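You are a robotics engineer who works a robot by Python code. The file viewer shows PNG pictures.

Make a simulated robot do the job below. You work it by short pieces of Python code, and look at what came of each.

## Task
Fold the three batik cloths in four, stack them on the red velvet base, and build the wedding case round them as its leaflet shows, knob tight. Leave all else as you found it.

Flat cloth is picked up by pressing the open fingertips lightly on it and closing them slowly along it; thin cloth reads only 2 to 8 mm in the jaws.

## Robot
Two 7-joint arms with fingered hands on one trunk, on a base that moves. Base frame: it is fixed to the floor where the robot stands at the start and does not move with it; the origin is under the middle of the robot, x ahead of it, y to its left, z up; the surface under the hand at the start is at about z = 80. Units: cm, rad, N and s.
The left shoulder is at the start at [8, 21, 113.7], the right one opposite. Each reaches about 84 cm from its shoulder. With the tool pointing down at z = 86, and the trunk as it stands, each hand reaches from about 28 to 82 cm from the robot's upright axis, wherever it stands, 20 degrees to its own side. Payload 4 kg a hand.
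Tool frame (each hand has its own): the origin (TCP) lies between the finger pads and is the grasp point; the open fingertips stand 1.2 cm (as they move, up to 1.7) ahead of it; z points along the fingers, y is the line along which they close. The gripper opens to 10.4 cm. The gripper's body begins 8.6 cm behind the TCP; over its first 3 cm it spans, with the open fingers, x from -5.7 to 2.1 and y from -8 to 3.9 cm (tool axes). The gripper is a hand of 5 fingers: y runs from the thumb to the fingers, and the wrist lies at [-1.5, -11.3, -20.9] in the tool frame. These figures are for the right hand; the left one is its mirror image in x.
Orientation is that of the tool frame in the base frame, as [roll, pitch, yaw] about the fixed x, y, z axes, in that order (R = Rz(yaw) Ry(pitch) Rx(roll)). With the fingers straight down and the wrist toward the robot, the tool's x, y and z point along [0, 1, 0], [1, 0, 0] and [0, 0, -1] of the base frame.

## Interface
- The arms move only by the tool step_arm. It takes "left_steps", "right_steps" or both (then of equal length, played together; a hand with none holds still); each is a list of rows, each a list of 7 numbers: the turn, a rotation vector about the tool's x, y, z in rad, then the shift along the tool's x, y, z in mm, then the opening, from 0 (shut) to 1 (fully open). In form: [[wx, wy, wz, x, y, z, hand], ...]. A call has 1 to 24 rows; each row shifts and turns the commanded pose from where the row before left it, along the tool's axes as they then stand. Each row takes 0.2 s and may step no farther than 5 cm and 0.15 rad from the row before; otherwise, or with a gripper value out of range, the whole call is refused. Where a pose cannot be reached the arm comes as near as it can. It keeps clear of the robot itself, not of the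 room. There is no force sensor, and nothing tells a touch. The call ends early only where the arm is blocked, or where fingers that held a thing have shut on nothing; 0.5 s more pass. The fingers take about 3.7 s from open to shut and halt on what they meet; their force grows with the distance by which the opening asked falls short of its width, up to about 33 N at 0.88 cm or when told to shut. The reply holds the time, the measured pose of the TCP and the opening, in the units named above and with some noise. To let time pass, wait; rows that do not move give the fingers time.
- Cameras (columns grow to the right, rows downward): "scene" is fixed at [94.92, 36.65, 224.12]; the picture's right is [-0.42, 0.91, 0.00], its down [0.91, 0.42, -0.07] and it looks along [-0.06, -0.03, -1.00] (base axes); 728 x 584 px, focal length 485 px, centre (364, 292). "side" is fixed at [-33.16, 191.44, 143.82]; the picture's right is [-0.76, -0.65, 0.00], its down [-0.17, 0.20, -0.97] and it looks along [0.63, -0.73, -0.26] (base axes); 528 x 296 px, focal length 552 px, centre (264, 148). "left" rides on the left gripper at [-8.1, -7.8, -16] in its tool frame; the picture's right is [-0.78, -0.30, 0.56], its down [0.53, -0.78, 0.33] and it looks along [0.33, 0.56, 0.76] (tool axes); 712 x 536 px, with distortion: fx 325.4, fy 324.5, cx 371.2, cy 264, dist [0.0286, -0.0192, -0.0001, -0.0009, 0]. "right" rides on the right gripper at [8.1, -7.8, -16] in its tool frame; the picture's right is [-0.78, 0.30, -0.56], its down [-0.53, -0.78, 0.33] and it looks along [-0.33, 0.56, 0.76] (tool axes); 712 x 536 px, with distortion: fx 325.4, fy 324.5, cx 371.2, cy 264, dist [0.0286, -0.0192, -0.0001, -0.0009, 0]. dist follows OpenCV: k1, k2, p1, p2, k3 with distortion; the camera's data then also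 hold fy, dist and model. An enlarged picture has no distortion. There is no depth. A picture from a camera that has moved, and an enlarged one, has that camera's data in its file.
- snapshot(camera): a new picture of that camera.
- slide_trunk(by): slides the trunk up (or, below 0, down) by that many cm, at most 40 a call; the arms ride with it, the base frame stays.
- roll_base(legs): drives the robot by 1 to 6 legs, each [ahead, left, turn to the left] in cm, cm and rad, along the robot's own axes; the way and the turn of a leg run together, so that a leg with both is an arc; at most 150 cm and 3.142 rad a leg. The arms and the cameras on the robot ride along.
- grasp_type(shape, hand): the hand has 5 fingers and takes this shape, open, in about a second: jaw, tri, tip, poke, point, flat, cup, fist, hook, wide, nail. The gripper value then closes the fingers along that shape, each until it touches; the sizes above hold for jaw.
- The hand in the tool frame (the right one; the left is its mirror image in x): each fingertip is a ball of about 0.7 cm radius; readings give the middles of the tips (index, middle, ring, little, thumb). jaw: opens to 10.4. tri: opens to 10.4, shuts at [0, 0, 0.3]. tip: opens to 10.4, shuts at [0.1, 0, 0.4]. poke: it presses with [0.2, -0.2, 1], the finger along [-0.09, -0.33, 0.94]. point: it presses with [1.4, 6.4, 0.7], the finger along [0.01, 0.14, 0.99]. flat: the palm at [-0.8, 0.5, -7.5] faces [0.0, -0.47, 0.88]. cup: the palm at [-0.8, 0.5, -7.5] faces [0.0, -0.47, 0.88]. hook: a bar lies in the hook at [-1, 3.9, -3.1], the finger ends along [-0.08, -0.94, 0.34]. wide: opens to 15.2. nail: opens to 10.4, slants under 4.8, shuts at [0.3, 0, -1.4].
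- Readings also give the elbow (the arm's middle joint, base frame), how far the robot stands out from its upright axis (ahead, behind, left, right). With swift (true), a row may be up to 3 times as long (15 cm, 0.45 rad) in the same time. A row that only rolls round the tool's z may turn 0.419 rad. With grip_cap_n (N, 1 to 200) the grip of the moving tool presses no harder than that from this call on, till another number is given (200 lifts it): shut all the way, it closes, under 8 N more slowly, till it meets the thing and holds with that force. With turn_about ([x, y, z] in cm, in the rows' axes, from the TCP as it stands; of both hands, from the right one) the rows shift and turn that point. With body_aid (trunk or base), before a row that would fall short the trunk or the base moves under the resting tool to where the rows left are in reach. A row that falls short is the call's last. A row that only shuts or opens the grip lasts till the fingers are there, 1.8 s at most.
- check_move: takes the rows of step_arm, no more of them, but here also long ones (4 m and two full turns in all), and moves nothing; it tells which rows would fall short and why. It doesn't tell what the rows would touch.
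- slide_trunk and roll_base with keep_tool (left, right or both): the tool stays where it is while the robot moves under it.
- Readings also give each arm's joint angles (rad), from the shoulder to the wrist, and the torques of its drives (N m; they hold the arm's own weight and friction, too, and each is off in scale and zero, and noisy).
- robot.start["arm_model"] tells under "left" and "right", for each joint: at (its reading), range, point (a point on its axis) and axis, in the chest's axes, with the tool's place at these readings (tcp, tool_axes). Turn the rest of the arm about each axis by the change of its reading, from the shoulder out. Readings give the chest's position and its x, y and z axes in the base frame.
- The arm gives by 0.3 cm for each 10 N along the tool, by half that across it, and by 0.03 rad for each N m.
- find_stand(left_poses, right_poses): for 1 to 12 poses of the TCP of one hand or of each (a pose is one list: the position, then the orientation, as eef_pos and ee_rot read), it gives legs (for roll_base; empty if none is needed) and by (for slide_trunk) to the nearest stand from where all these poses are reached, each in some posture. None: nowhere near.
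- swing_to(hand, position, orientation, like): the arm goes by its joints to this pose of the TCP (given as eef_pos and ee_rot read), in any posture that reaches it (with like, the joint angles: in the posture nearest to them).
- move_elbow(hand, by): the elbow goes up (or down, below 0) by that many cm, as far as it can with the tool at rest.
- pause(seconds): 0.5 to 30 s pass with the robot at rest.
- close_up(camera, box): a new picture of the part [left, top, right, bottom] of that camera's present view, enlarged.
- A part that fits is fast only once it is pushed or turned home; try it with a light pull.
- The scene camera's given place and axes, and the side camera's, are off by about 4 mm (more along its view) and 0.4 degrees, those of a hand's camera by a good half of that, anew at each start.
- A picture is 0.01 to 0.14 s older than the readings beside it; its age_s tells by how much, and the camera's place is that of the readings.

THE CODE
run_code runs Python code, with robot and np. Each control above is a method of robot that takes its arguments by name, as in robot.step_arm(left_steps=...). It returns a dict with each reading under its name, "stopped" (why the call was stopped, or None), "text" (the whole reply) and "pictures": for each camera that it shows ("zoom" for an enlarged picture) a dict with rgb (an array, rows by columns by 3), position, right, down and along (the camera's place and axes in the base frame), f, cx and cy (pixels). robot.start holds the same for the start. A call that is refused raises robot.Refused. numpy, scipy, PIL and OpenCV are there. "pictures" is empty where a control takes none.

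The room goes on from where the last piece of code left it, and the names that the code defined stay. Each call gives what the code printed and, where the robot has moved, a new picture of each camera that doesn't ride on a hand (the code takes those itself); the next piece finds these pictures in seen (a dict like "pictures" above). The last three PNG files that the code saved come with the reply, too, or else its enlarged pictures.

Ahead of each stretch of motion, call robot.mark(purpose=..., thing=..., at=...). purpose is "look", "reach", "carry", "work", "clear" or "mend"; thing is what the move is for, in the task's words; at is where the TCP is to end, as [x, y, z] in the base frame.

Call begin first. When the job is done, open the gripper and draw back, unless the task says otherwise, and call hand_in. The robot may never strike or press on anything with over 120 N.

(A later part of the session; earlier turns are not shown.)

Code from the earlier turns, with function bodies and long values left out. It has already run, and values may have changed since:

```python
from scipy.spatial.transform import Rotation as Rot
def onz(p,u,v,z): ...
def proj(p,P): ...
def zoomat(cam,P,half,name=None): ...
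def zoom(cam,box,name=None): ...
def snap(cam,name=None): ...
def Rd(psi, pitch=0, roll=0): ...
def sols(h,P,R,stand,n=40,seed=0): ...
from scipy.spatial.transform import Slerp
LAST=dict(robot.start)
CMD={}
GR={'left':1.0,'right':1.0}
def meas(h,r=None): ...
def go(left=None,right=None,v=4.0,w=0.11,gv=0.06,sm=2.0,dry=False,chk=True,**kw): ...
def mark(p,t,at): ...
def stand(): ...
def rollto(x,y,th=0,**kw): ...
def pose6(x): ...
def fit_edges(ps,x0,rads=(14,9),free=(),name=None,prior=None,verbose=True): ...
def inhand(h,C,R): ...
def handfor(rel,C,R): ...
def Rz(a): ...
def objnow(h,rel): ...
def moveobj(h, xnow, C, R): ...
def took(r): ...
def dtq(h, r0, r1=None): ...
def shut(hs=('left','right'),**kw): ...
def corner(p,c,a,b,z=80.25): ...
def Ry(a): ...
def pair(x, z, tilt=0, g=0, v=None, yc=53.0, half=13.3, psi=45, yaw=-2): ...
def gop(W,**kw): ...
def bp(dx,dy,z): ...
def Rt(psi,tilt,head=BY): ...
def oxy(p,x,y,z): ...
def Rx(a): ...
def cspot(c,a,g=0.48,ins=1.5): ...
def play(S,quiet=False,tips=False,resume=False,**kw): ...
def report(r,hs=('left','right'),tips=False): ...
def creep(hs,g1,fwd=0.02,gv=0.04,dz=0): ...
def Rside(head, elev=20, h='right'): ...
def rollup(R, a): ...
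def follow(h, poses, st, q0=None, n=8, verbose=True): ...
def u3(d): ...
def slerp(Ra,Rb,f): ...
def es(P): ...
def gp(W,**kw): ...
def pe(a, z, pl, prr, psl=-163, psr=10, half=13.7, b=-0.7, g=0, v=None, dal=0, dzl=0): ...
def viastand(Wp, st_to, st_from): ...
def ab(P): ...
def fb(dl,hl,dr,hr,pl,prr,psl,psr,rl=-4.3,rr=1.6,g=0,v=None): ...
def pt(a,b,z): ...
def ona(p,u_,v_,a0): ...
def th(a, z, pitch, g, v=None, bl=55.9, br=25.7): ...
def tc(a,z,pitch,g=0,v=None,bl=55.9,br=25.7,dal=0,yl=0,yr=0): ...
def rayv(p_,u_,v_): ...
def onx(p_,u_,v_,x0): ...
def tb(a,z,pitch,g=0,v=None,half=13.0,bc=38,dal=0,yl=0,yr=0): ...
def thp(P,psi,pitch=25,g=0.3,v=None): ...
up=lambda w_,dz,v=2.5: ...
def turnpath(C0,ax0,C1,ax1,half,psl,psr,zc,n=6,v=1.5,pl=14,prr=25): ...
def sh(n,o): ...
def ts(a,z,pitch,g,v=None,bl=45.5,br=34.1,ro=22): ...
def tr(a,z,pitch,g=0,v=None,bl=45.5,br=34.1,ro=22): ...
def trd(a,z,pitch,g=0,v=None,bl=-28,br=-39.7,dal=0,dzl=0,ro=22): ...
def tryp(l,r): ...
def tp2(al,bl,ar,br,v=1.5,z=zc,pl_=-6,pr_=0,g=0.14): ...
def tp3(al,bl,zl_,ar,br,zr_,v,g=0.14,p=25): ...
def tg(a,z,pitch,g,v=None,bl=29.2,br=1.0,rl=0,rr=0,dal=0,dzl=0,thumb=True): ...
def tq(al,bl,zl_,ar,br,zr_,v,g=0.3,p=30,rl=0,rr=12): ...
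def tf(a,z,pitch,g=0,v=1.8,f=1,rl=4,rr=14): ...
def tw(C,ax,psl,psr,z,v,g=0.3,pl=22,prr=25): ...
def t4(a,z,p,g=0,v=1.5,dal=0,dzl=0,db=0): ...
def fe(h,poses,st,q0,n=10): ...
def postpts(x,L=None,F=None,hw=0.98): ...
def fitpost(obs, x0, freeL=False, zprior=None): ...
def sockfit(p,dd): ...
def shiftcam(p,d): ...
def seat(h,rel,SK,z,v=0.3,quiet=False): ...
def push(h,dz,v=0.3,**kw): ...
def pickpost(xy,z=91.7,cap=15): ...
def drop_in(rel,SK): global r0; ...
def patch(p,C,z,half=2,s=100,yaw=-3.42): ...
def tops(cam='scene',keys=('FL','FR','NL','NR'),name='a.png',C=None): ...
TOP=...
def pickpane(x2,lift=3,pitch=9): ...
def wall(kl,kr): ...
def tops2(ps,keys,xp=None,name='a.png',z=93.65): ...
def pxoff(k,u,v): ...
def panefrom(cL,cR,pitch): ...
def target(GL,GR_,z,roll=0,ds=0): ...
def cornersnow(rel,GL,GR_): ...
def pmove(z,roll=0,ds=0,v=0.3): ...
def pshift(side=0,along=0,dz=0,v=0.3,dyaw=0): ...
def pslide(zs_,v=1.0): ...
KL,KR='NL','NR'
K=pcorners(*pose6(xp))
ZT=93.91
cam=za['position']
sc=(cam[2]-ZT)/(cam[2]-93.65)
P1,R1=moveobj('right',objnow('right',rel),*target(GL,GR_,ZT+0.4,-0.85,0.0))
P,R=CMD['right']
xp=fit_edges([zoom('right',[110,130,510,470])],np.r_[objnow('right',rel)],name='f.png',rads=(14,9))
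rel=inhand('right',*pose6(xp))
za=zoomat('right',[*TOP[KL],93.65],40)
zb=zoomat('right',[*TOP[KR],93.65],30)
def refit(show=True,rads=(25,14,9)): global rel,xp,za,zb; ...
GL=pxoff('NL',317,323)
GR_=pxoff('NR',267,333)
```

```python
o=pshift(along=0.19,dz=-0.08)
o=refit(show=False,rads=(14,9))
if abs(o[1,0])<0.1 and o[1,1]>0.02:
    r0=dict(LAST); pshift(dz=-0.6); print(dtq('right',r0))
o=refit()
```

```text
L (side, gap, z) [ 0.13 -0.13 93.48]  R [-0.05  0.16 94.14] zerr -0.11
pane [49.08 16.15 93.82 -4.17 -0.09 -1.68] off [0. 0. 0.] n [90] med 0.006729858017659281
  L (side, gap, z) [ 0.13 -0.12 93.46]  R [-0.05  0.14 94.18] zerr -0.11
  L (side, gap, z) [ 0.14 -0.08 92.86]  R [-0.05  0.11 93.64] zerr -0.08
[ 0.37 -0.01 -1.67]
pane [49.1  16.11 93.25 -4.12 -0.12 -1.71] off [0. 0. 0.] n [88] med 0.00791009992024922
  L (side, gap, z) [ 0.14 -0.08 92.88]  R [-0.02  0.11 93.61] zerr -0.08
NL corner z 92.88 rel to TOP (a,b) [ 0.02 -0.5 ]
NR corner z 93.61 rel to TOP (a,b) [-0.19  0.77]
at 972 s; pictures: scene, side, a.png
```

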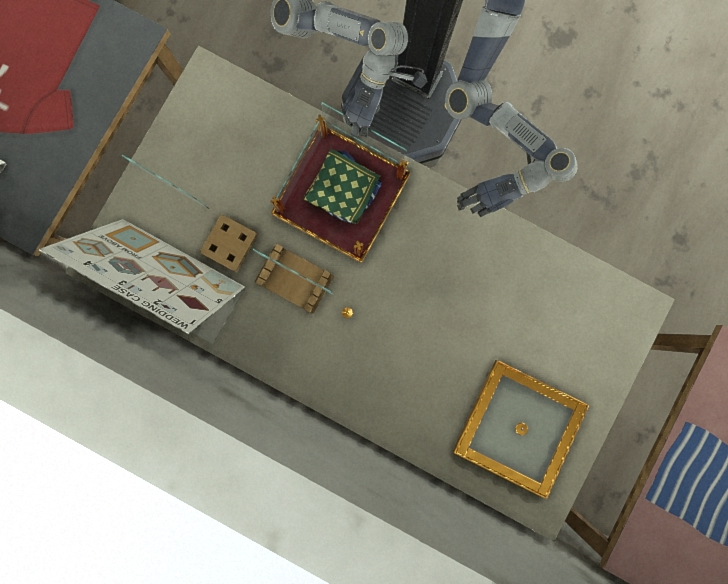

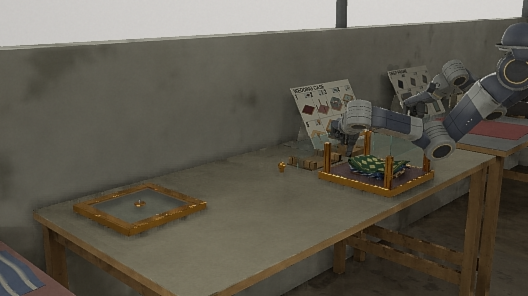

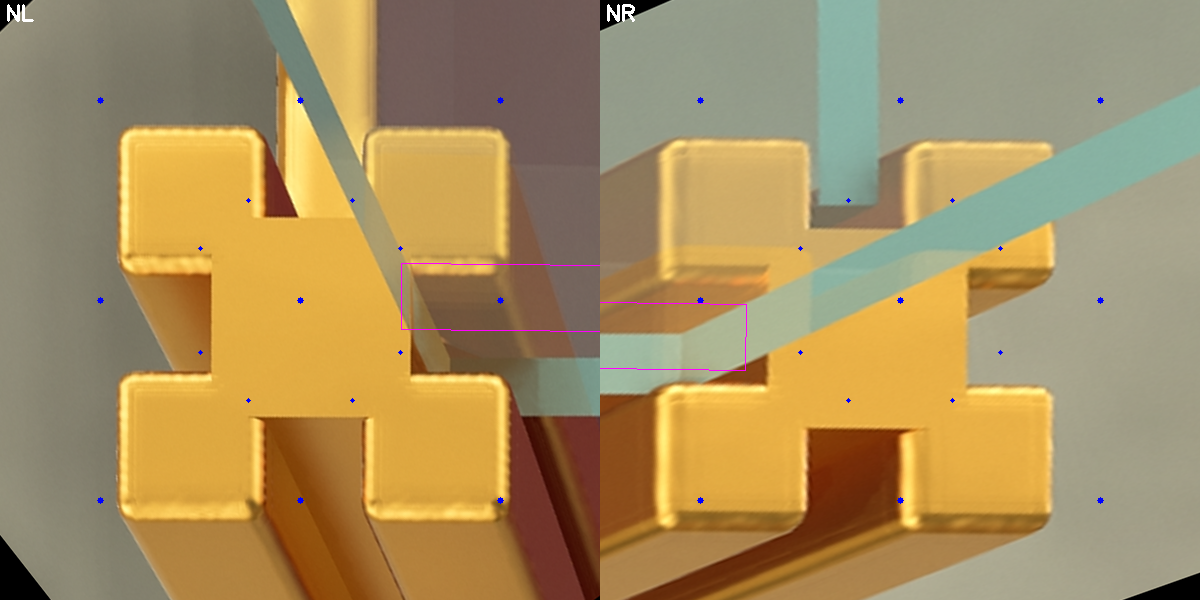

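```python
pslide([(92.4,0.3),(88,1.0)])
if abs(meas('right')[0][2]-CMD['right'][0][2])<0.3:
    pslide([(83.6,1.0),(82.7,0.4)])
o=refit(show=2,rads=(14,9))
```

```text
L (side, gap, z) [ 0.12 -0.07 88.  ]  R [ 0.01  0.08 88.  ] zerr -0.08
  F [-2.5  0.2 -0. ]
  L (side, gap, z) [-0.05  0.11 82.78]  R [ 0.03 -0.1  82.82] zerr 0.02
  F [-6.8 -2.7 -0.2]
pane [48.85 15.92 83.22 -3.68 -0.8   0.09] off [0. 0. 0.] n [22] med 0.00397125007778561
  L (side, gap, z) [-0.2   0.12 83.24]  R [-0.17 -0.1  83.2 ] zerr 0.02
NL corner z 83.24 rel to TOP (a,b) [-0.31 -0.7 ]
NR corner z 83.2 rel to TOP (a,b) [-0.33  0.57]
at 975 s; pictures: scene, side, f.png, a.png
```

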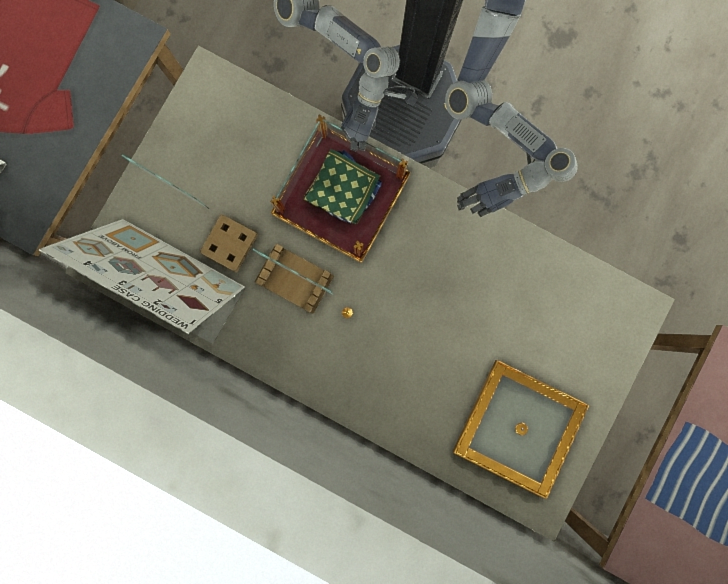

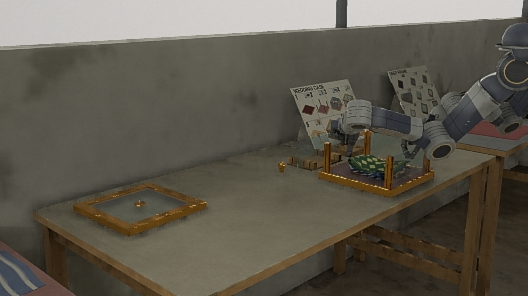

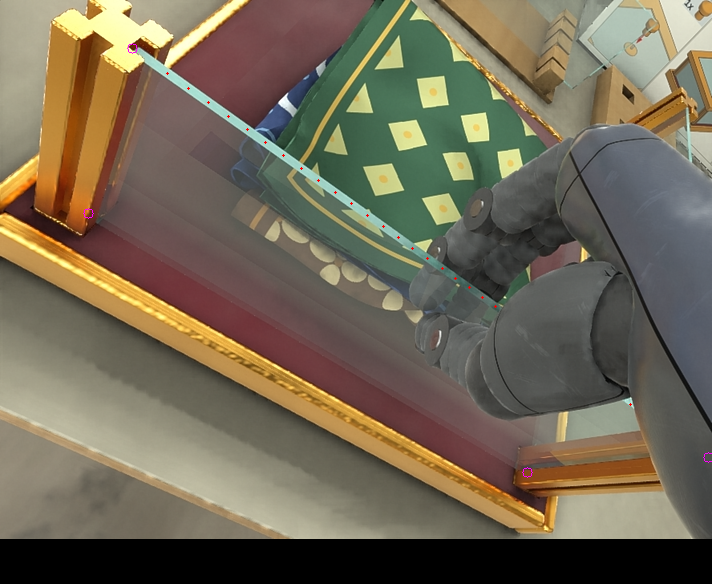

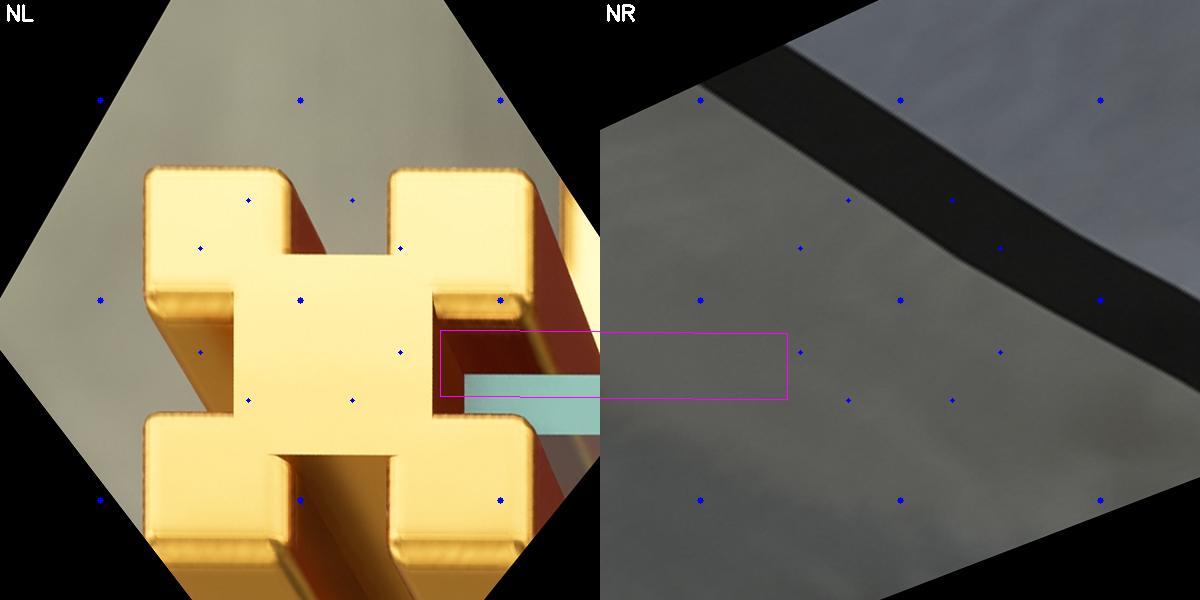

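```python
P,R=CMD['right']; mark('clear','glass pane',list(P+[0,0,9]))
go(right=[(P+[0,0,0.15],R,0.24)],sm=0,gv=0.1,chk=False,quiet=True)
go(right=[(P+[0,0,4],R,0.26,1.5),(P+[0,0,9],R,0.3,3)],sm=1)
tops()
print(stand(), LAST['right_joints'] if 'right_joints' in LAST else LAST.keys())
```

```text
r t979 [ 49.1   16.12 100.18] ypr [-0.71 -6.62 -0.69] err [0.11 0.05 0.03] w 2.84 q [ 0.1  0.9 -1.2  1.8  0.1 -1.7  1.1]
(1.66, 14.16, np.float64(-3.164257333191088), 126.1) dict_keys(['stopped', 'text', 'time', 'left_eef_pos', 'left_ee_rot', 'left_gripper_width', 'left_shape', 'left_fingertips', 'left_joint angles', 'left_joint torques', 'left_elbow', 'right_eef_pos', 'right_ee_rot', 'right_gripper_width', 'right_shape', 'right_fingertips', 'right_joint angles', 'right_joint torques', 'right_elbow', 'trunk travel left (down, up)', 'robot x, y, heading', 'stands out', 'chest position', 'chest axes', 'pictures', 'arm_model', "right joints allow a turn about the tool's z of", "left joints allow a turn about the tool's z of", 'stopped in row 12 (left hand)', 'stopped in row 1 (left hand)', 'stopped in row 7 (right hand)', 'stopped in row 2 (left hand)', 'stopped in row 3 (left hand)', 'left hand out of reach, approached as far as the arm can', 'right hand out of reach, approached as far as the arm can'])
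at 979 s; pictures: scene, side, a.png
```

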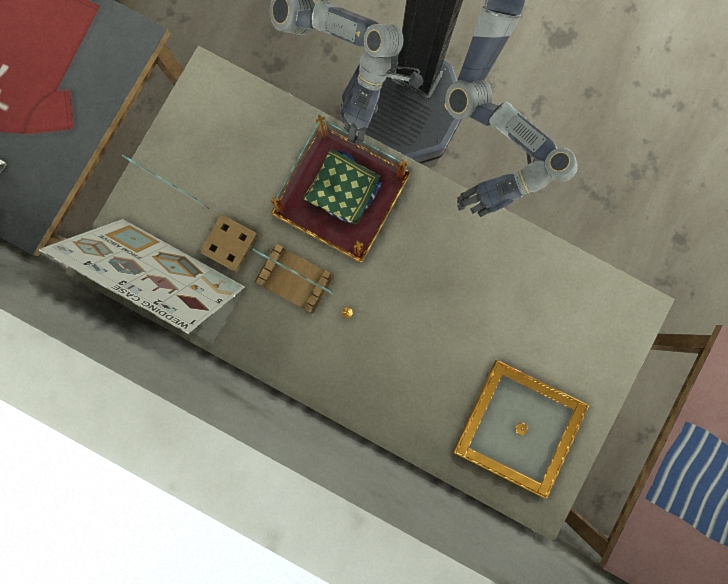

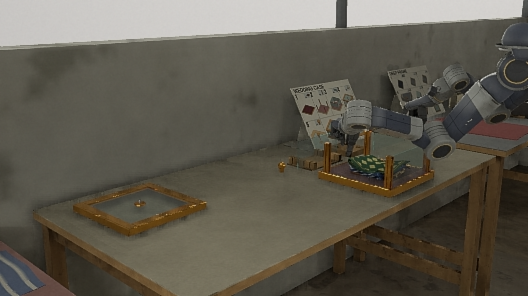

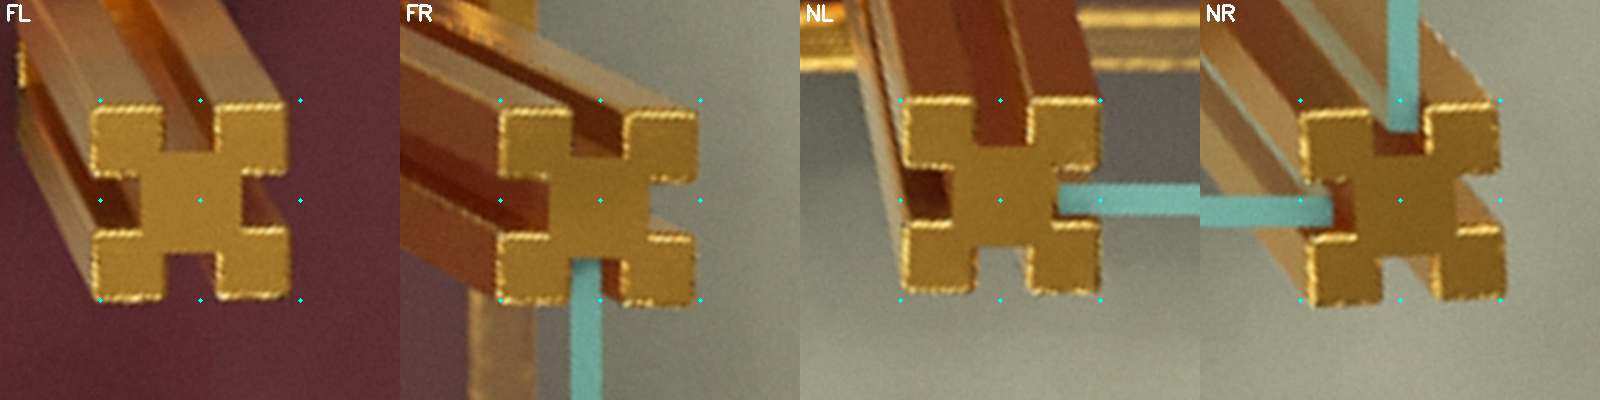

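```python
st=(20,11,-3.16,126.1); q0=np.array(LAST['right_joint angles'])
CWl,YWl=wall('NL','FL'); print(CWl,YWl); CWf,YWf=wall('FL','FR'); print(CWf,YWf)
poses=[(np.array([67.5,13,100.2]),CMD['right'][1]),(np.array([81,-31.5,96]),Rd(-5.6,9)),(np.array([81,-31.5,88.6]),Rd(-5.6,9)),(np.array([78,-25,100]),Rd(5,9)),(np.array([68,5,105]),Rd(50,9)),(np.r_[CWl,104],Rd(86.6,9)),(np.r_[CWl,91],Rd(86.6,9)),(np.r_[CWl,100],Rd(86.6,9)),(np.array([89,13.6,96]),Rd(-3.5,9)),(np.array([89,13.6,89]),Rd(-3.5,9)),(np.array([89,13.6,104]),Rd(-3.5,9)),(np.r_[CWf,104],Rd(-3.5,9)),(np.r_[CWf,91],Rd(-3.5,9))]
fe('right',poses,st,q0)
print(meas('left'),LAST['left_elbow'])
```

```text
[62.95 28.22] 86.65362901558476
[75.12 14.45] -3.4636281171669197
   [ 68.  13. 100.] err 0.0 mg 0.28 [ 0.1  0.9 -1.2  1.7  0.1 -1.7  1.1] elbow [ 49. -15. 106.]
   [ 81. -32.  96.] err 0.0 mg 0.88 [ 1.   0.9 -1.1  1.2  0.8 -1.   0.1] elbow [ 37. -32. 108.]
   [ 81. -32.  89.] err 0.0 mg 0.89 [ 1.   0.8 -1.1  1.1  0.7 -0.8 -0. ] elbow [ 37. -30. 105.]
   [ 78 -25 100] err 0.0 mg 0.83 [ 1.   0.9 -1.1  1.5  0.8 -1.1  0. ] elbow [ 36. -32. 108.]
   [ 68   5 105] err 0.0 mg 0.73 [ 0.7  1.  -1.2  1.8  1.1 -1.2 -0. ] elbow [ 44. -28. 109.]
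   [ 63.  28. 104.] err 0.0 mg 0.90 [-0.   1.2 -1.1  1.4  1.3 -1.1 -0.4] elbow [ 54. -13. 113.]
   [63. 28. 91.] err 0.0 mg 1.11 [-0.   0.9 -1.2  1.2  1.3 -0.9 -0.6] elbow [ 50. -13. 108.]
   [ 63.  28. 100.] err 0.0 mg 0.96 [-0.   1.1 -1.2  1.3  1.3 -1.  -0.4] elbow [ 53. -13. 111.]
   [89. 14. 96.] err 0.0 mg 0.73 [-0.2  1.2 -1.1  0.8  0.3 -1.1  1. ] elbow [ 54.  -9. 113.]
   [89. 14. 89.] err 0.0 mg 0.57 [-0.2  1.1 -1.1  0.6  0.2 -0.9  1.1] elbow [ 53.  -8. 112.]
   [ 89.  14. 104.] err 0.0 mg 0.78 [-0.1  1.3 -1.   0.8  0.4 -1.2  0.9] elbow [ 55.  -9. 117.]
   [ 75.  14. 104.] err 0.0 mg 0.39 [-0.   1.1 -1.1  1.5  0.3 -1.6  1.1] elbow [ 53. -13. 112.]
   [75. 14. 91.] err 0.0 mg 0.66 [ 0.   0.9 -1.3  1.3  0.1 -1.4  1.3] elbow [ 49. -14. 107.]
(array([54.36, 49.25, 99.98]), array([[ 0.71,  0.64,  0.3 ],
       [ 0.71, -0.64, -0.3 ],
       [-0.  ,  0.42, -0.91]])) [30.7, 37.8, 103.8]
at 979 s; pictures: none, as the robot has not moved
```

```python
mark('reach','glass pane',[81.2,-31.5,95.5])
rollto(20,11,-3.16)
Rg=Rd(-5.6,9)
go(right=[(np.array([76,-20,100]),Rg,0.3),(np.array([81.2,-31.5,95.5]),Rg,0.3,2.5)],sm=2)
x2=fit_edges([zoom('right',[110,130,510,470])],np.array([81.6,-31.5,80.1,-5.6,0,0]),name='f.png',prior=np.array([1,1,0.05,5,0.3,0.3]),rads=(25,14,9))
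print(LAST['right_fingertips'])
```

```text
base [ 20.03  11.04  -3.16 126.1 ] None
r t986 [ 81.15 -31.51  95.39] ypr [-5.53 -9.09 -0.12] err [-0.05 -0.01 -0.11] w 2.84 q [ 1.   0.9 -1.   1.3  0.7 -1.   0. ]
pane [ 81.58 -31.39  80.22  -5.86  -0.05  -0.02] off [0. 0. 0.] n [47] med 0.001529298189372929
[[0.88, 2.24, 0.35], [-0.89, 2.23, 0.41], [-2.46, -0.72, -5.51], [-3.66, -0.83, -6.17], [-0.18, -2.27, 0.3]]
at 986 s; pictures: scene, side, f.png
```

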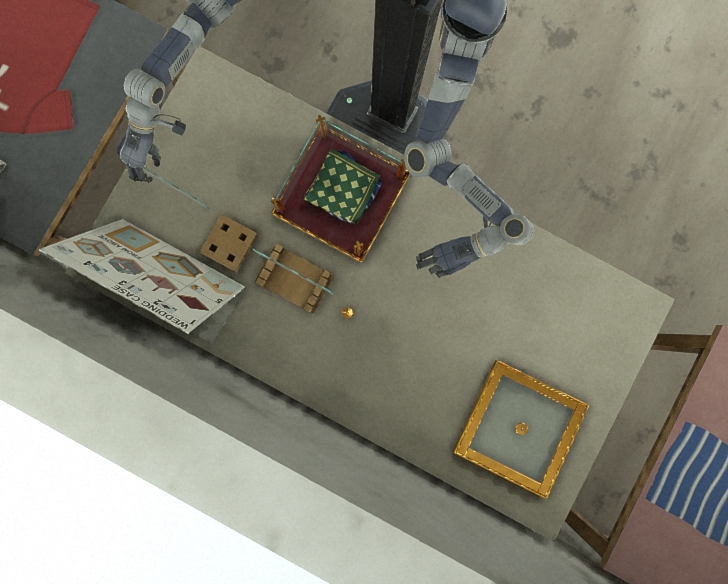

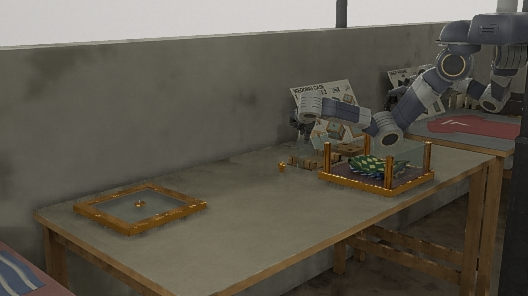

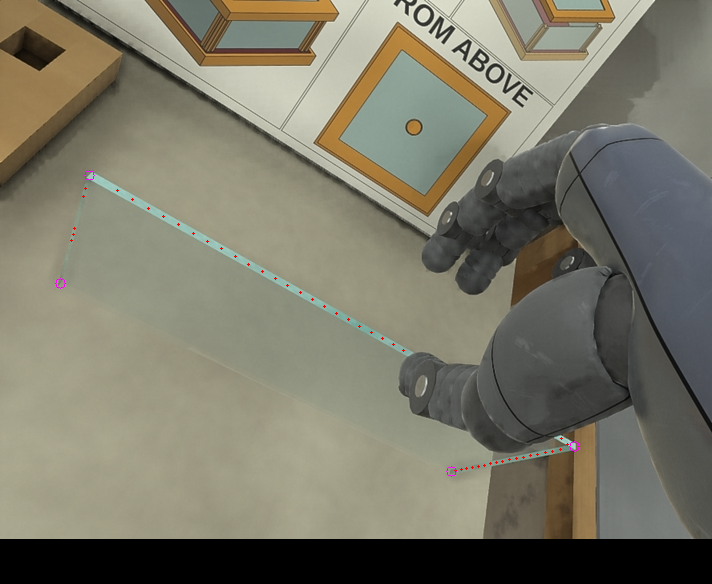

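```python
x2[2]=80.15
pickpane(x2,3)
xp=fit_edges([zoom('right',[110,130,510,470])],np.r_[x2[:2],83.15,x2[3],0,0],name='f.png',rads=(25,14,9))
rel=inhand('right',*pose6(xp)); print(rel[0])
```

```text
r t987 [ 81.57 -31.36  88.58] ypr [-6.   -8.97  0.  ] err [-0.05  0.03 -0.08] w 2.16 q [ 1.   0.8 -1.1  1.1  0.7 -0.8  0. ]
   tips [0.87, 1.66, 0.39] [-0.9, 1.69, 0.42] [0.01, -1.81, 0.36]
r t989 [ 81.56 -31.38  88.57] ypr [-6.12 -8.91 -0.  ] err [-0.06  0.01 -0.09] w 0.0 q [ 1.   0.8 -1.1  1.1  0.7 -0.8  0. ]
   tips [1.08, 0.32, 0.38] [-0.63, 0.43, 0.32] [0.17, -0.75, 0.26]
r t990 [ 81.58 -31.36  91.64] ypr [-6.12 -8.97  0.  ] err [-0.04  0.03 -0.02] w 0.0 q [ 1.   0.9 -1.   1.2  0.7 -0.9  0. ]
   tips [1.02, 0.28, 0.38] [-0.68, 0.43, 0.39] [0.06, -0.92, 0.24]
pane [ 81.57 -31.09  83.25  -2.79  -1.08   1.26] off [0. 0. 0.] n [89] med 0.0026692029820187947
[ 0.27 -1.34  8.28]
at 990 s; pictures: scene, side, f.png
```

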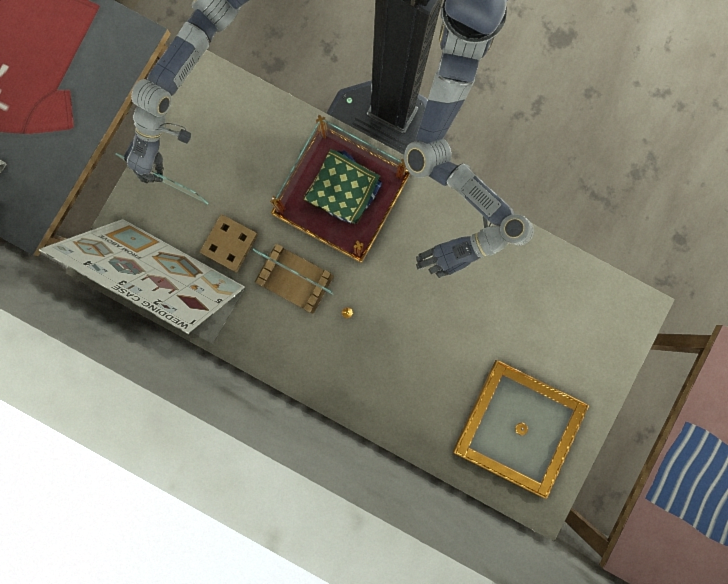

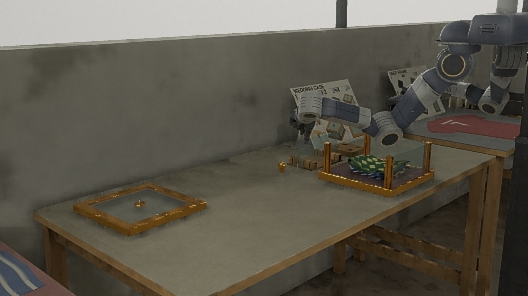

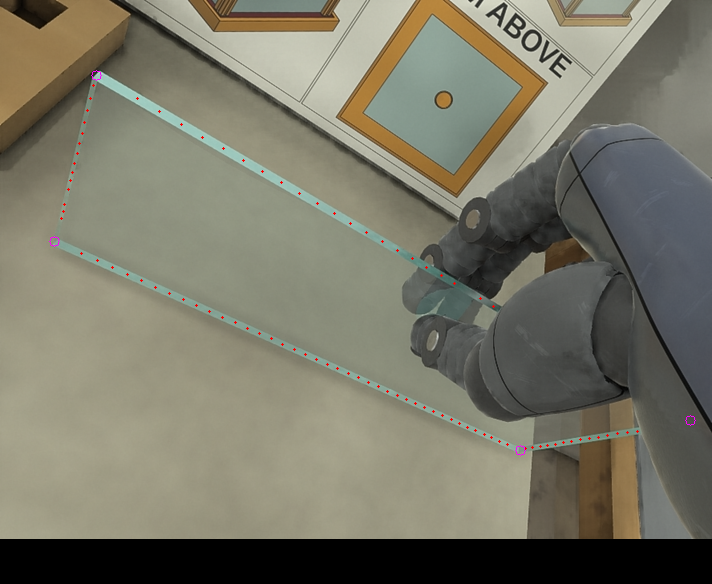

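```python
st=stand(); ql=np.array(LAST['left_joint angles']); print(ql,LAST['left_elbow'],meas('left')[0],LAST['chest position'])
for Pl,Rl in [((72,58,101),Rd(-45,25)),((70,62,102),Rd(-35,20)),((68,66,102),Rd(-45,25)),((66,60,102),Rd(-10,15))]:
    fe('left',[(CMD['left'][0],CMD['left'][1]),(np.array(Pl,float),Rl)],st,ql)
```

```text
[ 0.29  0.78  0.87  1.36  0.57 -2.01 -1.45] [49.0, 34.7, 103.8] [ 72.71  46.02 100.03] [20.31, 10.89, 126.07]
   [ 73.  46. 100.] err 0.0 mg 0.01 [ 0.3  0.8  0.9  1.4  0.6 -2.  -1.4] elbow [ 49.  35. 104.]
   [ 72.  58. 101.] err 0.0 mg 0.01 [ 0.7  1.   0.7  0.9  0.6 -2.  -1.6] elbow [ 49.  45. 108.]
   [ 73.  46. 100.] err 0.0 mg 0.01 [ 0.3  0.8  0.9  1.4  0.6 -2.  -1.4] elbow [ 49.  35. 104.]
   [ 70.  62. 102.] err 0.0 mg 0.04 [ 0.7  1.   0.7  1.   0.5 -2.  -1.5] elbow [ 49.  46. 109.]
   [ 73.  46. 100.] err 0.0 mg 0.01 [ 0.3  0.8  0.9  1.4  0.6 -2.  -1.4] elbow [ 49.  35. 104.]
   [ 68.  66. 102.] err 0.0 mg 0.04 [ 1.   1.1  0.4  0.6  0.7 -2.  -1.7] elbow [ 45.  53. 112.]
   [ 73.  46. 100.] err 0.0 mg 0.01 [ 0.3  0.8  0.9  1.4  0.6 -2.  -1.4] elbow [ 49.  35. 104.]
   [ 66.  60. 102.] err 0.0 mg 0.10 [ 0.5  0.8  0.9  1.6  0.3 -1.9 -1.2] elbow [ 48.  38. 104.]
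at 990 s; pictures: none, as the robot has not moved
```

```python
snap('side'); snap('scene')
a_=zoomat('side',[102.67,91.94,82],75,'a.png'); b_=zoomat('scene',[102.67,91.94,82],85,'b.png'); c_=zoomat('side',[102.67,91.94,83],20,'c.png')
```

```text
at 990 s; pictures: a.png, b.png, c.png
```

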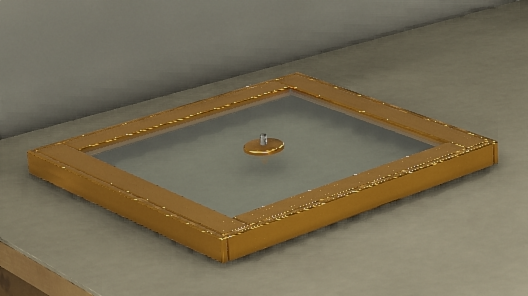

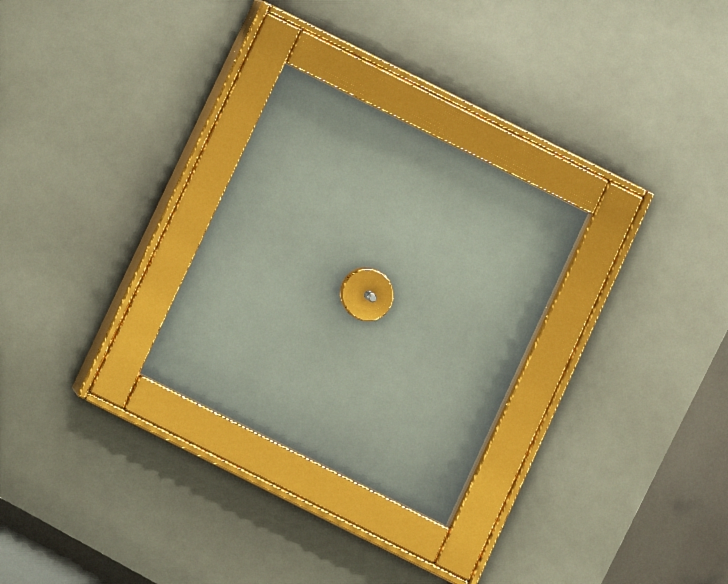

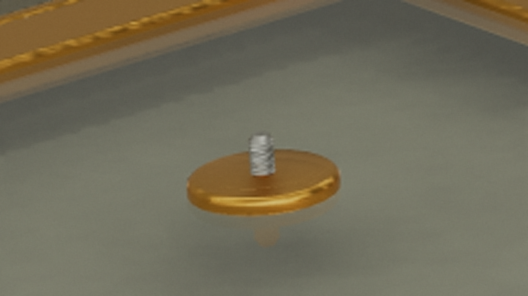

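```python
sc_=b_
uv=[(266,3),(655,193),(474,587),(86,398)]
for z_ in (82.3,82.5,82.7): print(z_,[np.round(onz(sc_,u,v,z_),2) for u,v in uv])
inn=[(288,66),(590,212),(447,528),(141,376)]
LI=[onz(sc_,u,v,82.5) for u,v in inn]; LO=[onz(sc_,u,v,82.5) for u,v in uv]
print([round(np.linalg.norm(LI[i]-LI[i-1]),2) for i in range(4)],[round(np.linalg.norm(LO[i]-LO[i-1]),2) for i in range(4)])
s1=zoomat('side',LI[3]+[-2,2,0],14,'a.png'); s2=zoomat('side',LO[1]+[0,0,-1],14,'b.png')
for s_,P_ in((s1,LI[3]),(s2,LO[1])): print(proj(s_,P_),proj(s_,P_+[0,0,-1]))
print(LAST['stands out'],LAST['trunk travel left (down, up)'])
```

```text
82.3 [array([87.71, 77.87, 82.3 ]), array([ 88.25, 107.19,  82.3 ]), array([117.44, 106.43,  82.3 ]), array([117.08,  77.59,  82.3 ])]
82.5 [array([87.72, 77.82, 82.5 ]), array([ 88.25, 107.09,  82.5 ]), array([117.41, 106.33,  82.5 ]), array([117.05,  77.53,  82.5 ])]
82.7 [array([87.73, 77.76, 82.7 ]), array([ 88.26, 106.99,  82.7 ]), array([117.38, 106.23,  82.7 ]), array([117.01,  77.47,  82.7 ])]
[np.float64(23.17), np.float64(22.65), np.float64(23.33), np.float64(22.83)] [np.float64(29.32), np.float64(29.27), np.float64(29.16), np.float64(28.8)]
[283.22 108.93] [285.8  153.11]
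[252.34  96.88] [256.02 150.21]
[68.0, 27.0, 58.0, 47.0] [-63.6, 20.4]
at 990 s; pictures: a.png, b.png
```

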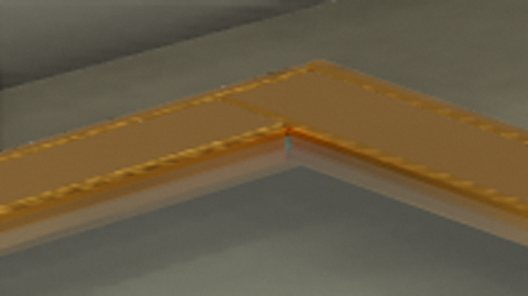

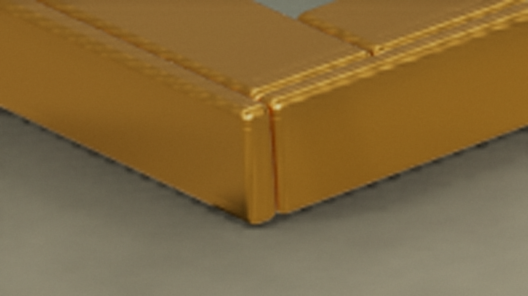

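```python
def Rlid(h,p=30,lean=25,yaw=0,tw=0):
    s=1 if h=='left' else -1
    return Rz(yaw)@Rz(s*tw)@Ry(-lean)@Rx(-s*p)@Rd(s*90,0)
for h in('left','right'):
    R=Rlid(h); m=np.array([-1,1,1]) if h=='left' else np.ones(3)
    print(h,'wrist',R@(m*[-1.5,-11.3,-20.9]),'cam',R@(m*[8.1,-7.8,-16]),'look',R@(m*[-0.33,0.56,0.76]))
    for t in ([0.6,5.9,0.3],[-1.1,5.9,0.4],[-2.8,6,0],[-4.3,5.7,-1.9],[0,-6,0.2]): print('   ',R@(m*np.array(t)))
```

```text
left wrist [-11.4    0.66  20.89] cam [-0.16  1.25 19.52] look [ 0.1   0.1  -0.99]
    [ 1.9   4.96 -2.66]
    [ 0.4   4.91 -3.45]
    [-1.27  5.2  -3.9 ]
    [-3.39  5.89 -2.91]
    [-1.19 -5.3   2.56]
right wrist [-11.4   -0.66  20.89] cam [-0.16 -1.25 19.52] look [ 0.1  -0.1  -0.99]
    [ 1.9  -4.96 -2.66]
    [ 0.4  -4.91 -3.45]
    [-1.27 -5.2  -3.9 ]
    [-3.39 -5.89 -2.91]
    [-1.19  5.3   2.56]
at 990 s; pictures: none, as the robot has not moved
```

```python
def lidhand(h,C,yaw,zt,gap=0,p=33,lean=25,tw=0):
    # C lid centre (xy); zt = height of the middle fingertip's centre; gap>0 clear of the side
    s=1 if h=='left' else -1; R=Rlid(h,p,lean,yaw,tw); m=np.array([-s,1,1])
    tip=np.r_[C[:2],zt]+Rz(yaw)@[0,s*(14.55+0.7+gap),0]
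    return tip-R@(m*[-1.1,5.9,0.4]),R
st=stand(); ql=np.array(LAST['left_joint angles'])
LC=np.array([102.6,92.2])
for stl in [(26,90,-1.5,120),(26,90,-1.5,126),(22,90,-1.5,120)]:
  for h in('left','right'):
    o=sols(h,*lidhand(h,LC,-1.5,81.3),stl,n=25); print(stl,h,[(round(m,2),np.round(q,1)) for m,q,e in o[:2]])
print('park')
for Pl in [(66,52,103),(68,58,103),(62,55,106)]:
    fe('left',[(CMD['left'][0],CMD['left'][1]),(np.array(Pl,float),Rlid('left',33,25,-3.2))],st,ql,n=30)
```

```text
(26, 90, -1.5, 120) left [(np.float64(0.29), array([-0.1,  1.2,  0.3,  0.3, -0.4, -1. ,  1.6])), (np.float64(0.29), array([-0.2,  1.2,  0.9,  0.3, -0.9, -1. ,  1.6]))]
(26, 90, -1.5, 120) right [(np.float64(0.05), array([-0.3,  1.3,  1.8,  0.1,  1.2,  0.9, -1.3])), (np.float64(0.05), array([-0.3,  1.3,  1.9,  0.1, -2.1, -0.9,  1.8]))]
(26, 90, -1.5, 126) left []
(26, 90, -1.5, 126) right []
(22, 90, -1.5, 120) left []
(22, 90, -1.5, 120) right []
park
   [ 73.  46. 100.] err 0.0 mg 0.01 [ 0.3  0.8  0.9  1.4  0.6 -2.  -1.4] elbow [ 49.  35. 104.]
   [ 66.  52. 103.] err 0.0 mg 0.04 [ 0.1  0.9  1.   1.8 -0.5 -2.   0.3] elbow [ 52.  30. 107.]
   [ 73.  46. 100.] err 0.0 mg 0.01 [ 0.3  0.8  0.9  1.4  0.6 -2.  -1.4] elbow [ 49.  35. 104.]
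   [ 68.  58. 103.] err 0.0 mg 0.12 [ 0.2  1.   1.   1.6 -0.5 -1.9  0.3] elbow [ 54.  35. 109.]
   [ 73.  46. 100.] err 0.0 mg 0.01 [ 0.3  0.8  0.9  1.4  0.6 -2.  -1.4] elbow [ 49.  35. 104.]
   [ 62.  55. 106.] err 0.0 mg 0.00 [ 0.1  1.1  1.2  1.8 -0.7 -2.   0.1] elbow [ 56.  32. 112.]
at 990 s; pictures: none, as the robot has not moved
```

```python
for Pl in [(78,58,102),(76,64,102),(80,62,100)]:
    fe('left',[(CMD['left'][0],CMD['left'][1]),(np.array(Pl,float),Rlid('left',33,35,-3.2))],st,ql,n=30)
for stl in [(27,90,-1.5,120),(27,90,-1.5,126),(27,90,-1.5,116)]:
  for h in('left','right'):
    o=sols(h,*lidhand(h,LC,-1.5,81.4,lean=35),stl,n=25); print(stl,h,[(round(m,2),np.round(q,1)) for m,q,e in o[:2]])
print(Rlid('left',33,35)@np.array([[-0.6,5.9,0.3],[1.1,5.9,0.4],[2.8,6,0],[4.3,5.7,-1.9]]).T)
```

```text
[ 73.  46. 100.] err 0.0 mg 0.01 [ 0.3  0.8  0.9  1.4  0.6 -2.  -1.4] elbow [ 49.  35. 104.]
   [ 78.  58. 102.] err 0.0 mg 0.43 [ 0.2  1.1  1.1  1.3 -0.4 -1.6  0.4] elbow [ 55.  34. 111.]
   [ 73.  46. 100.] err 0.0 mg 0.01 [ 0.3  0.8  0.9  1.4  0.6 -2.  -1.4] elbow [ 49.  35. 104.]
   [ 76.  64. 102.] err 0.0 mg 0.42 [ 0.4  1.1  1.   1.2 -0.3 -1.6  0.3] elbow [ 55.  39. 112.]
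   [ 73.  46. 100.] err 0.0 mg 0.01 [ 0.3  0.8  0.9  1.4  0.6 -2.  -1.4] elbow [ 49.  35. 104.]
   [ 80.  62. 100.] err 0.0 mg 0.55 [ 0.3  1.1  1.   1.1 -0.4 -1.5  0.4] elbow [ 55.  37. 112.]
(27, 90, -1.5, 120) left [(np.float64(0.72), array([ 0.2,  1. , -0.8,  0.8,  0.3, -1. ,  2. ])), (np.float64(0.72), array([ 0.1,  0.9, -0.6,  0.8,  0.2, -1. ,  1.9]))]
(27, 90, -1.5, 120) right [(np.float64(0.61), array([-0.6,  1.2,  1.5,  0.6, -1.3, -0.7,  1.5])), (np.float64(0.61), array([-0.5,  1.1,  1.1,  0.6, -1. , -0.8,  1.6]))]
(27, 90, -1.5, 126) left [(np.float64(0.54), array([ 0. ,  0.9, -0.4,  0.6,  0.1, -0.9,  1.9])), (np.float64(0.54), array([ 0.1,  0.9, -0.6,  0.6,  0.2, -0.8,  1.9]))]
(27, 90, -1.5, 126) right [(np.float64(0.4), array([-0.5,  1.1,  1.5,  0.4, -1.4, -0.6,  1.7])), (np.float64(0.4), array([-0.5,  1.1,  1.1,  0.4, -1.1, -0.7,  1.7]))]
(27, 90, -1.5, 116) left [(np.float64(0.8), array([ 0.2,  1. , -0.8,  0.8,  0.3, -1.1,  2. ])), (np.float64(0.8), array([ 0.1,  1. , -0.6,  0.8,  0.2, -1.1,  1.9]))]
(27, 90, -1.5, 116) right [(np.float64(0.7), array([-0.6,  1.3,  1.4,  0.7, -1.3, -0.8,  1.5])), (np.float64(0.7), array([-0.6,  1.1,  1.1,  0.7, -1. , -0.9,  1.5]))]
[[ 2.48  1.13 -0.42 -2.66]
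 [ 4.78  4.73  5.03  5.82]
 [-2.49 -3.54 -4.28 -3.7 ]]
at 990 s; pictures: none, as the robot has not moved
```

```python
Rl=Rlid('left',33,35,-3.2)
for Pl in [(74,74,102),(70,78,102)]:
    fe('left',[(CMD['left'][0],CMD['left'][1]),(np.array(Pl,float),Rl)],st,ql,n=30)
KL,KR='NL','FL'
CW,YW=wall(KL,KR); print(CW,YW)
Wr=[handfor(rel,[79,-27,93],Rz(0))+(None,3),handfor(rel,[74,-14,97.5],Rz(18))+(None,),handfor(rel,[67,10,97.5],Rz(58))+(None,),handfor(rel,[*CW,96.3],Rz(YW))+(None,)]
Wl=[(np.array([73,74,102.]),Rl,1.0)]
go(left=Wl,right=Wr,dry=True,w=0.1)
```

```text
[ 73.  46. 100.] err 0.0 mg 0.01 [ 0.3  0.8  0.9  1.4  0.6 -2.  -1.4] elbow [ 49.  35. 104.]
   [ 74.  74. 102.] err 0.0 mg 0.53 [ 0.7  1.2  0.9  0.7 -0.3 -1.5  0.3] elbow [ 52.  48. 115.]
   [ 73.  46. 100.] err 0.0 mg 0.01 [ 0.3  0.8  0.9  1.4  0.6 -2.  -1.4] elbow [ 49.  35. 104.]
   [ 70.  78. 102.] err 0.0 mg 0.53 [ 0.9  1.3  0.9  0.6 -0.3 -1.5  0.2] elbow [ 49.  52. 116.]
[62.95 28.22] 86.65362901558476
Traceback (most recent call last):
  File "code365", line 9, in <module>
    go(left=Wl,right=Wr,dry=True,w=0.1)
    ~~^^^^^^^^^^^^^^^^^^^^^^^^^^^^^^^^^
  File "code14", line 66, in go
    S=plan(wp,v,w,gv,sm)
  File "code14", line 38, in plan
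    Ps=np.array([k[0] for k in K[h]]); sl=Slerp(T,Rot.from_matrix([k[1] for k in K[h]])); G=[k[2] for k in K[h]]; seq=[]
                                          ~~~~~^^^^^^^^^^^^^^^^^^^^^^^^^^^^^^^^^^^^^^^^^
ValueError: Expected number of rotations to be equal to number of timestamps given, got 5 rotations and 2 timestamps.
at 990 s; pictures: none, as the robot has not moved
```

```python
def lerpW(h,P1,R1,fr,g=None):
    P0,R0=CMD[h]; sl=Slerp([0,1],Rot.from_matrix([R0,R1]))
    return [(P0+(np.array(P1,float)-P0)*f,sl(f).as_matrix(),None if g is None else GR[h]+(g-GR[h])*f) for f in fr]
Wl=lerpW('left',[72,76,102],Rl,[0.2,0.5,0.85,1.0],1.0)
if go(left=Wl,right=Wr,dry=True,w=0.1):
    mark('carry','glass pane',list(Wr[-1][0]))
    go(left=Wl,right=Wr,w=0.1,chk=False)
    ZT=93.65; GL=TOP[KL].copy(); GR_=TOP[KR].copy()
    o=refit(show=2); print(LAST['left_elbow'])
```

```text
26 rows every row is in reach
left fingertips at the last pose, as now bent (base frame): [[73.7, 77.5, 101.3], [72.3, 77.6, 100.3], [67.2, 78.7, 104.7], [65.9, 79.0, 104.6], [71.3, 73.9, 102.9]]
right fingertips at the last pose, as now bent (base frame): [[62.2, 28.9, 104.3], [63.9, 28.8, 104.4], [65.3, 26.8, 111.1], [66.4, 26.4, 111.7], [62.9, 27.6, 104.3]]
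l t997 [ 71.99  76.   102.03] ypr [ 66.08  26.5  -39.8 ] err [-0.01  0.    0.03] w 10.36 q [ 0.8  1.3  0.9  0.7 -0.3 -1.5  0.2]
r t997 [ 63.18  28.44 104.73] ypr [83.38 -8.11 -1.27] err [0.13 0.05 0.03] w 0.0 q [-0.   1.2 -1.1  1.4  1.2 -1.1 -0.3]
pane [63.48 27.77 96.34 84.71  3.2  -2.08] off [0. 0. 0.] n [89] med 0.0026664973321392314
  L (side, gap, z) [-0.02  0.64 95.89]  R [-0.81 -0.46 96.79] zerr 0.03
NL corner z 95.89 rel to TOP (a,b) [ 1.14 -0.02]
FL corner z 96.79 rel to TOP (a,b) [-0.04 -0.81]
[50.7, 49.6, 115.6]
at 997 s; pictures: scene, side, f.png, a.png
```

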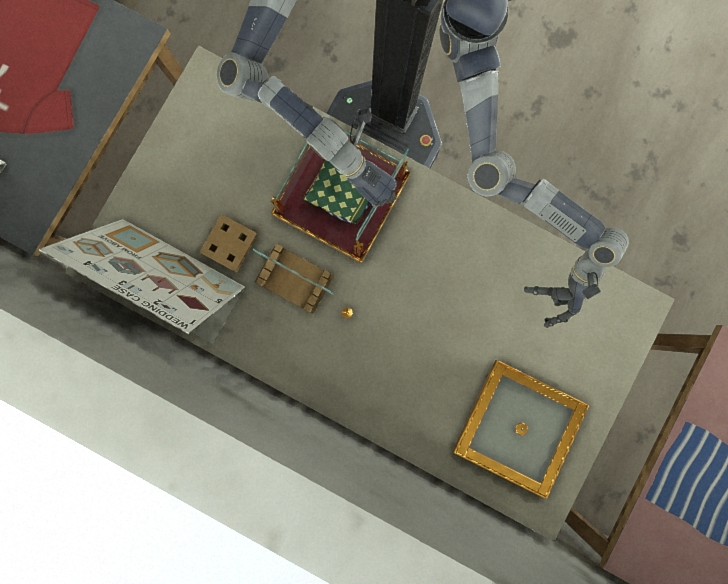

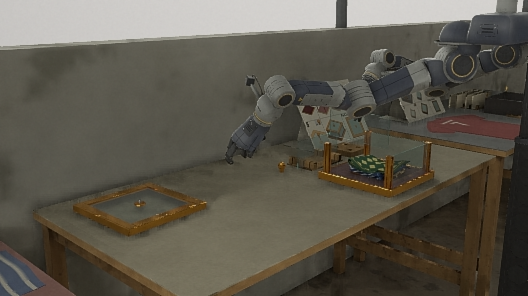

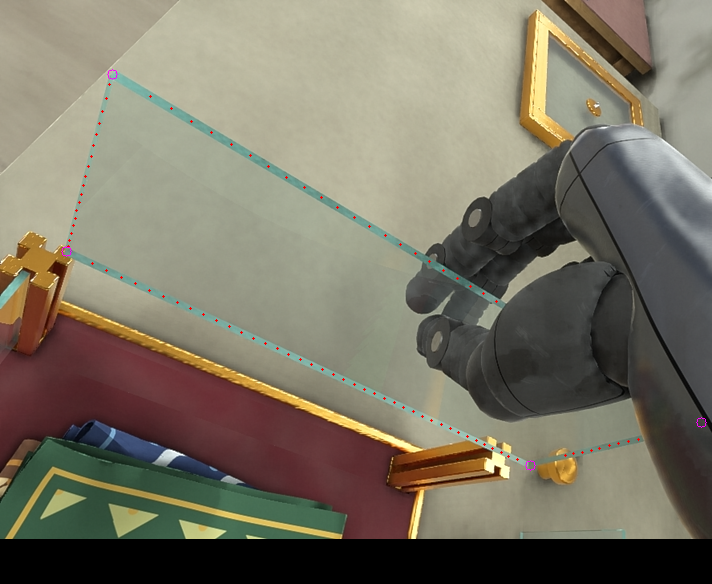

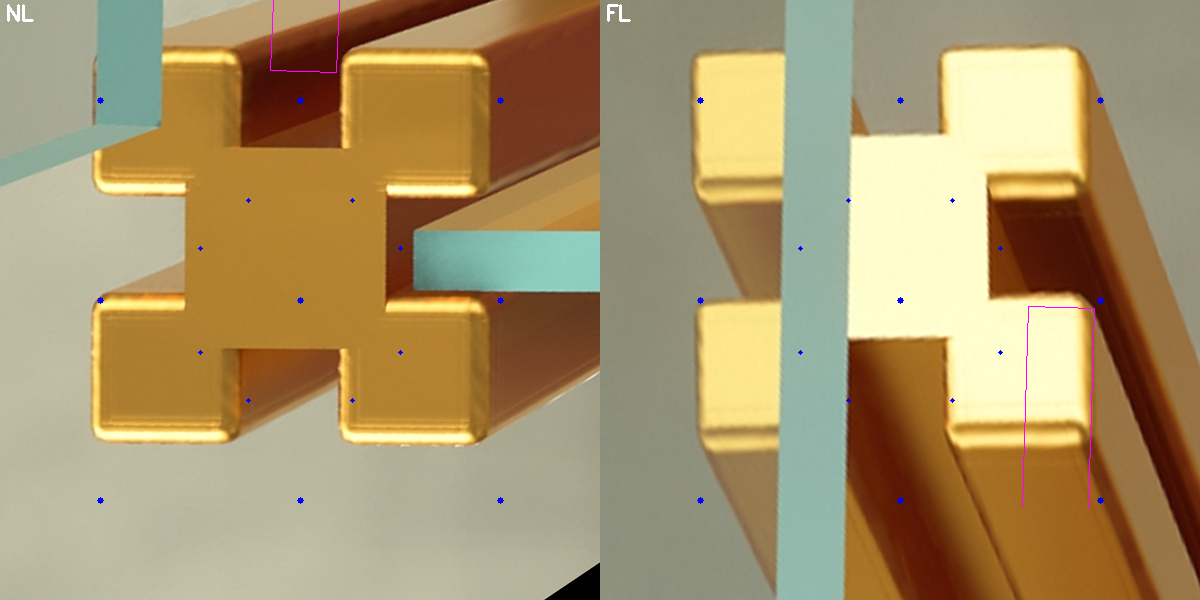

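```python
def setposts(uL,uR,D=25.83):
    global GL,GR_,ZT
    cam=za['position']; a=pxoff(KL,*uL); b=pxoff(KR,*uR); d=np.linalg.norm(a-b); sc=D/d
    GL=cam[:2]+(a-cam[:2])*sc; GR_=cam[:2]+(b-cam[:2])*sc; ZT=cam[2]-(cam[2]-ZT)*sc; print('d',round(d,2),'ZT',round(ZT,2),GL,GR_)
setposts((286,248),(287,237))
pmove(ZT+0.65,-1.3,-0.05,v=0.8); o=refit()
```

```text
d 26.01 ZT 93.82 [50.29 28.96] [76.07 27.45]
  L (side, gap, z) [-0.02  0.08 94.14]  R [-0.01 -0.04 94.76] zerr 0.01
pane [63.28 28.22 94.47 85.89 -0.18 -1.65] off [0. 0. 0.] n [84] med 0.002168822549162376
  L (side, gap, z) [ 0.18  0.12 94.11]  R [-0.15 -0.08 94.82] zerr 0.01
NL corner z 94.11 rel to TOP (a,b) [0.91 0.19]
FL corner z 94.82 rel to TOP (a,b) [-0.26 -0.15]
at 998 s; pictures: scene, side, a.png
```

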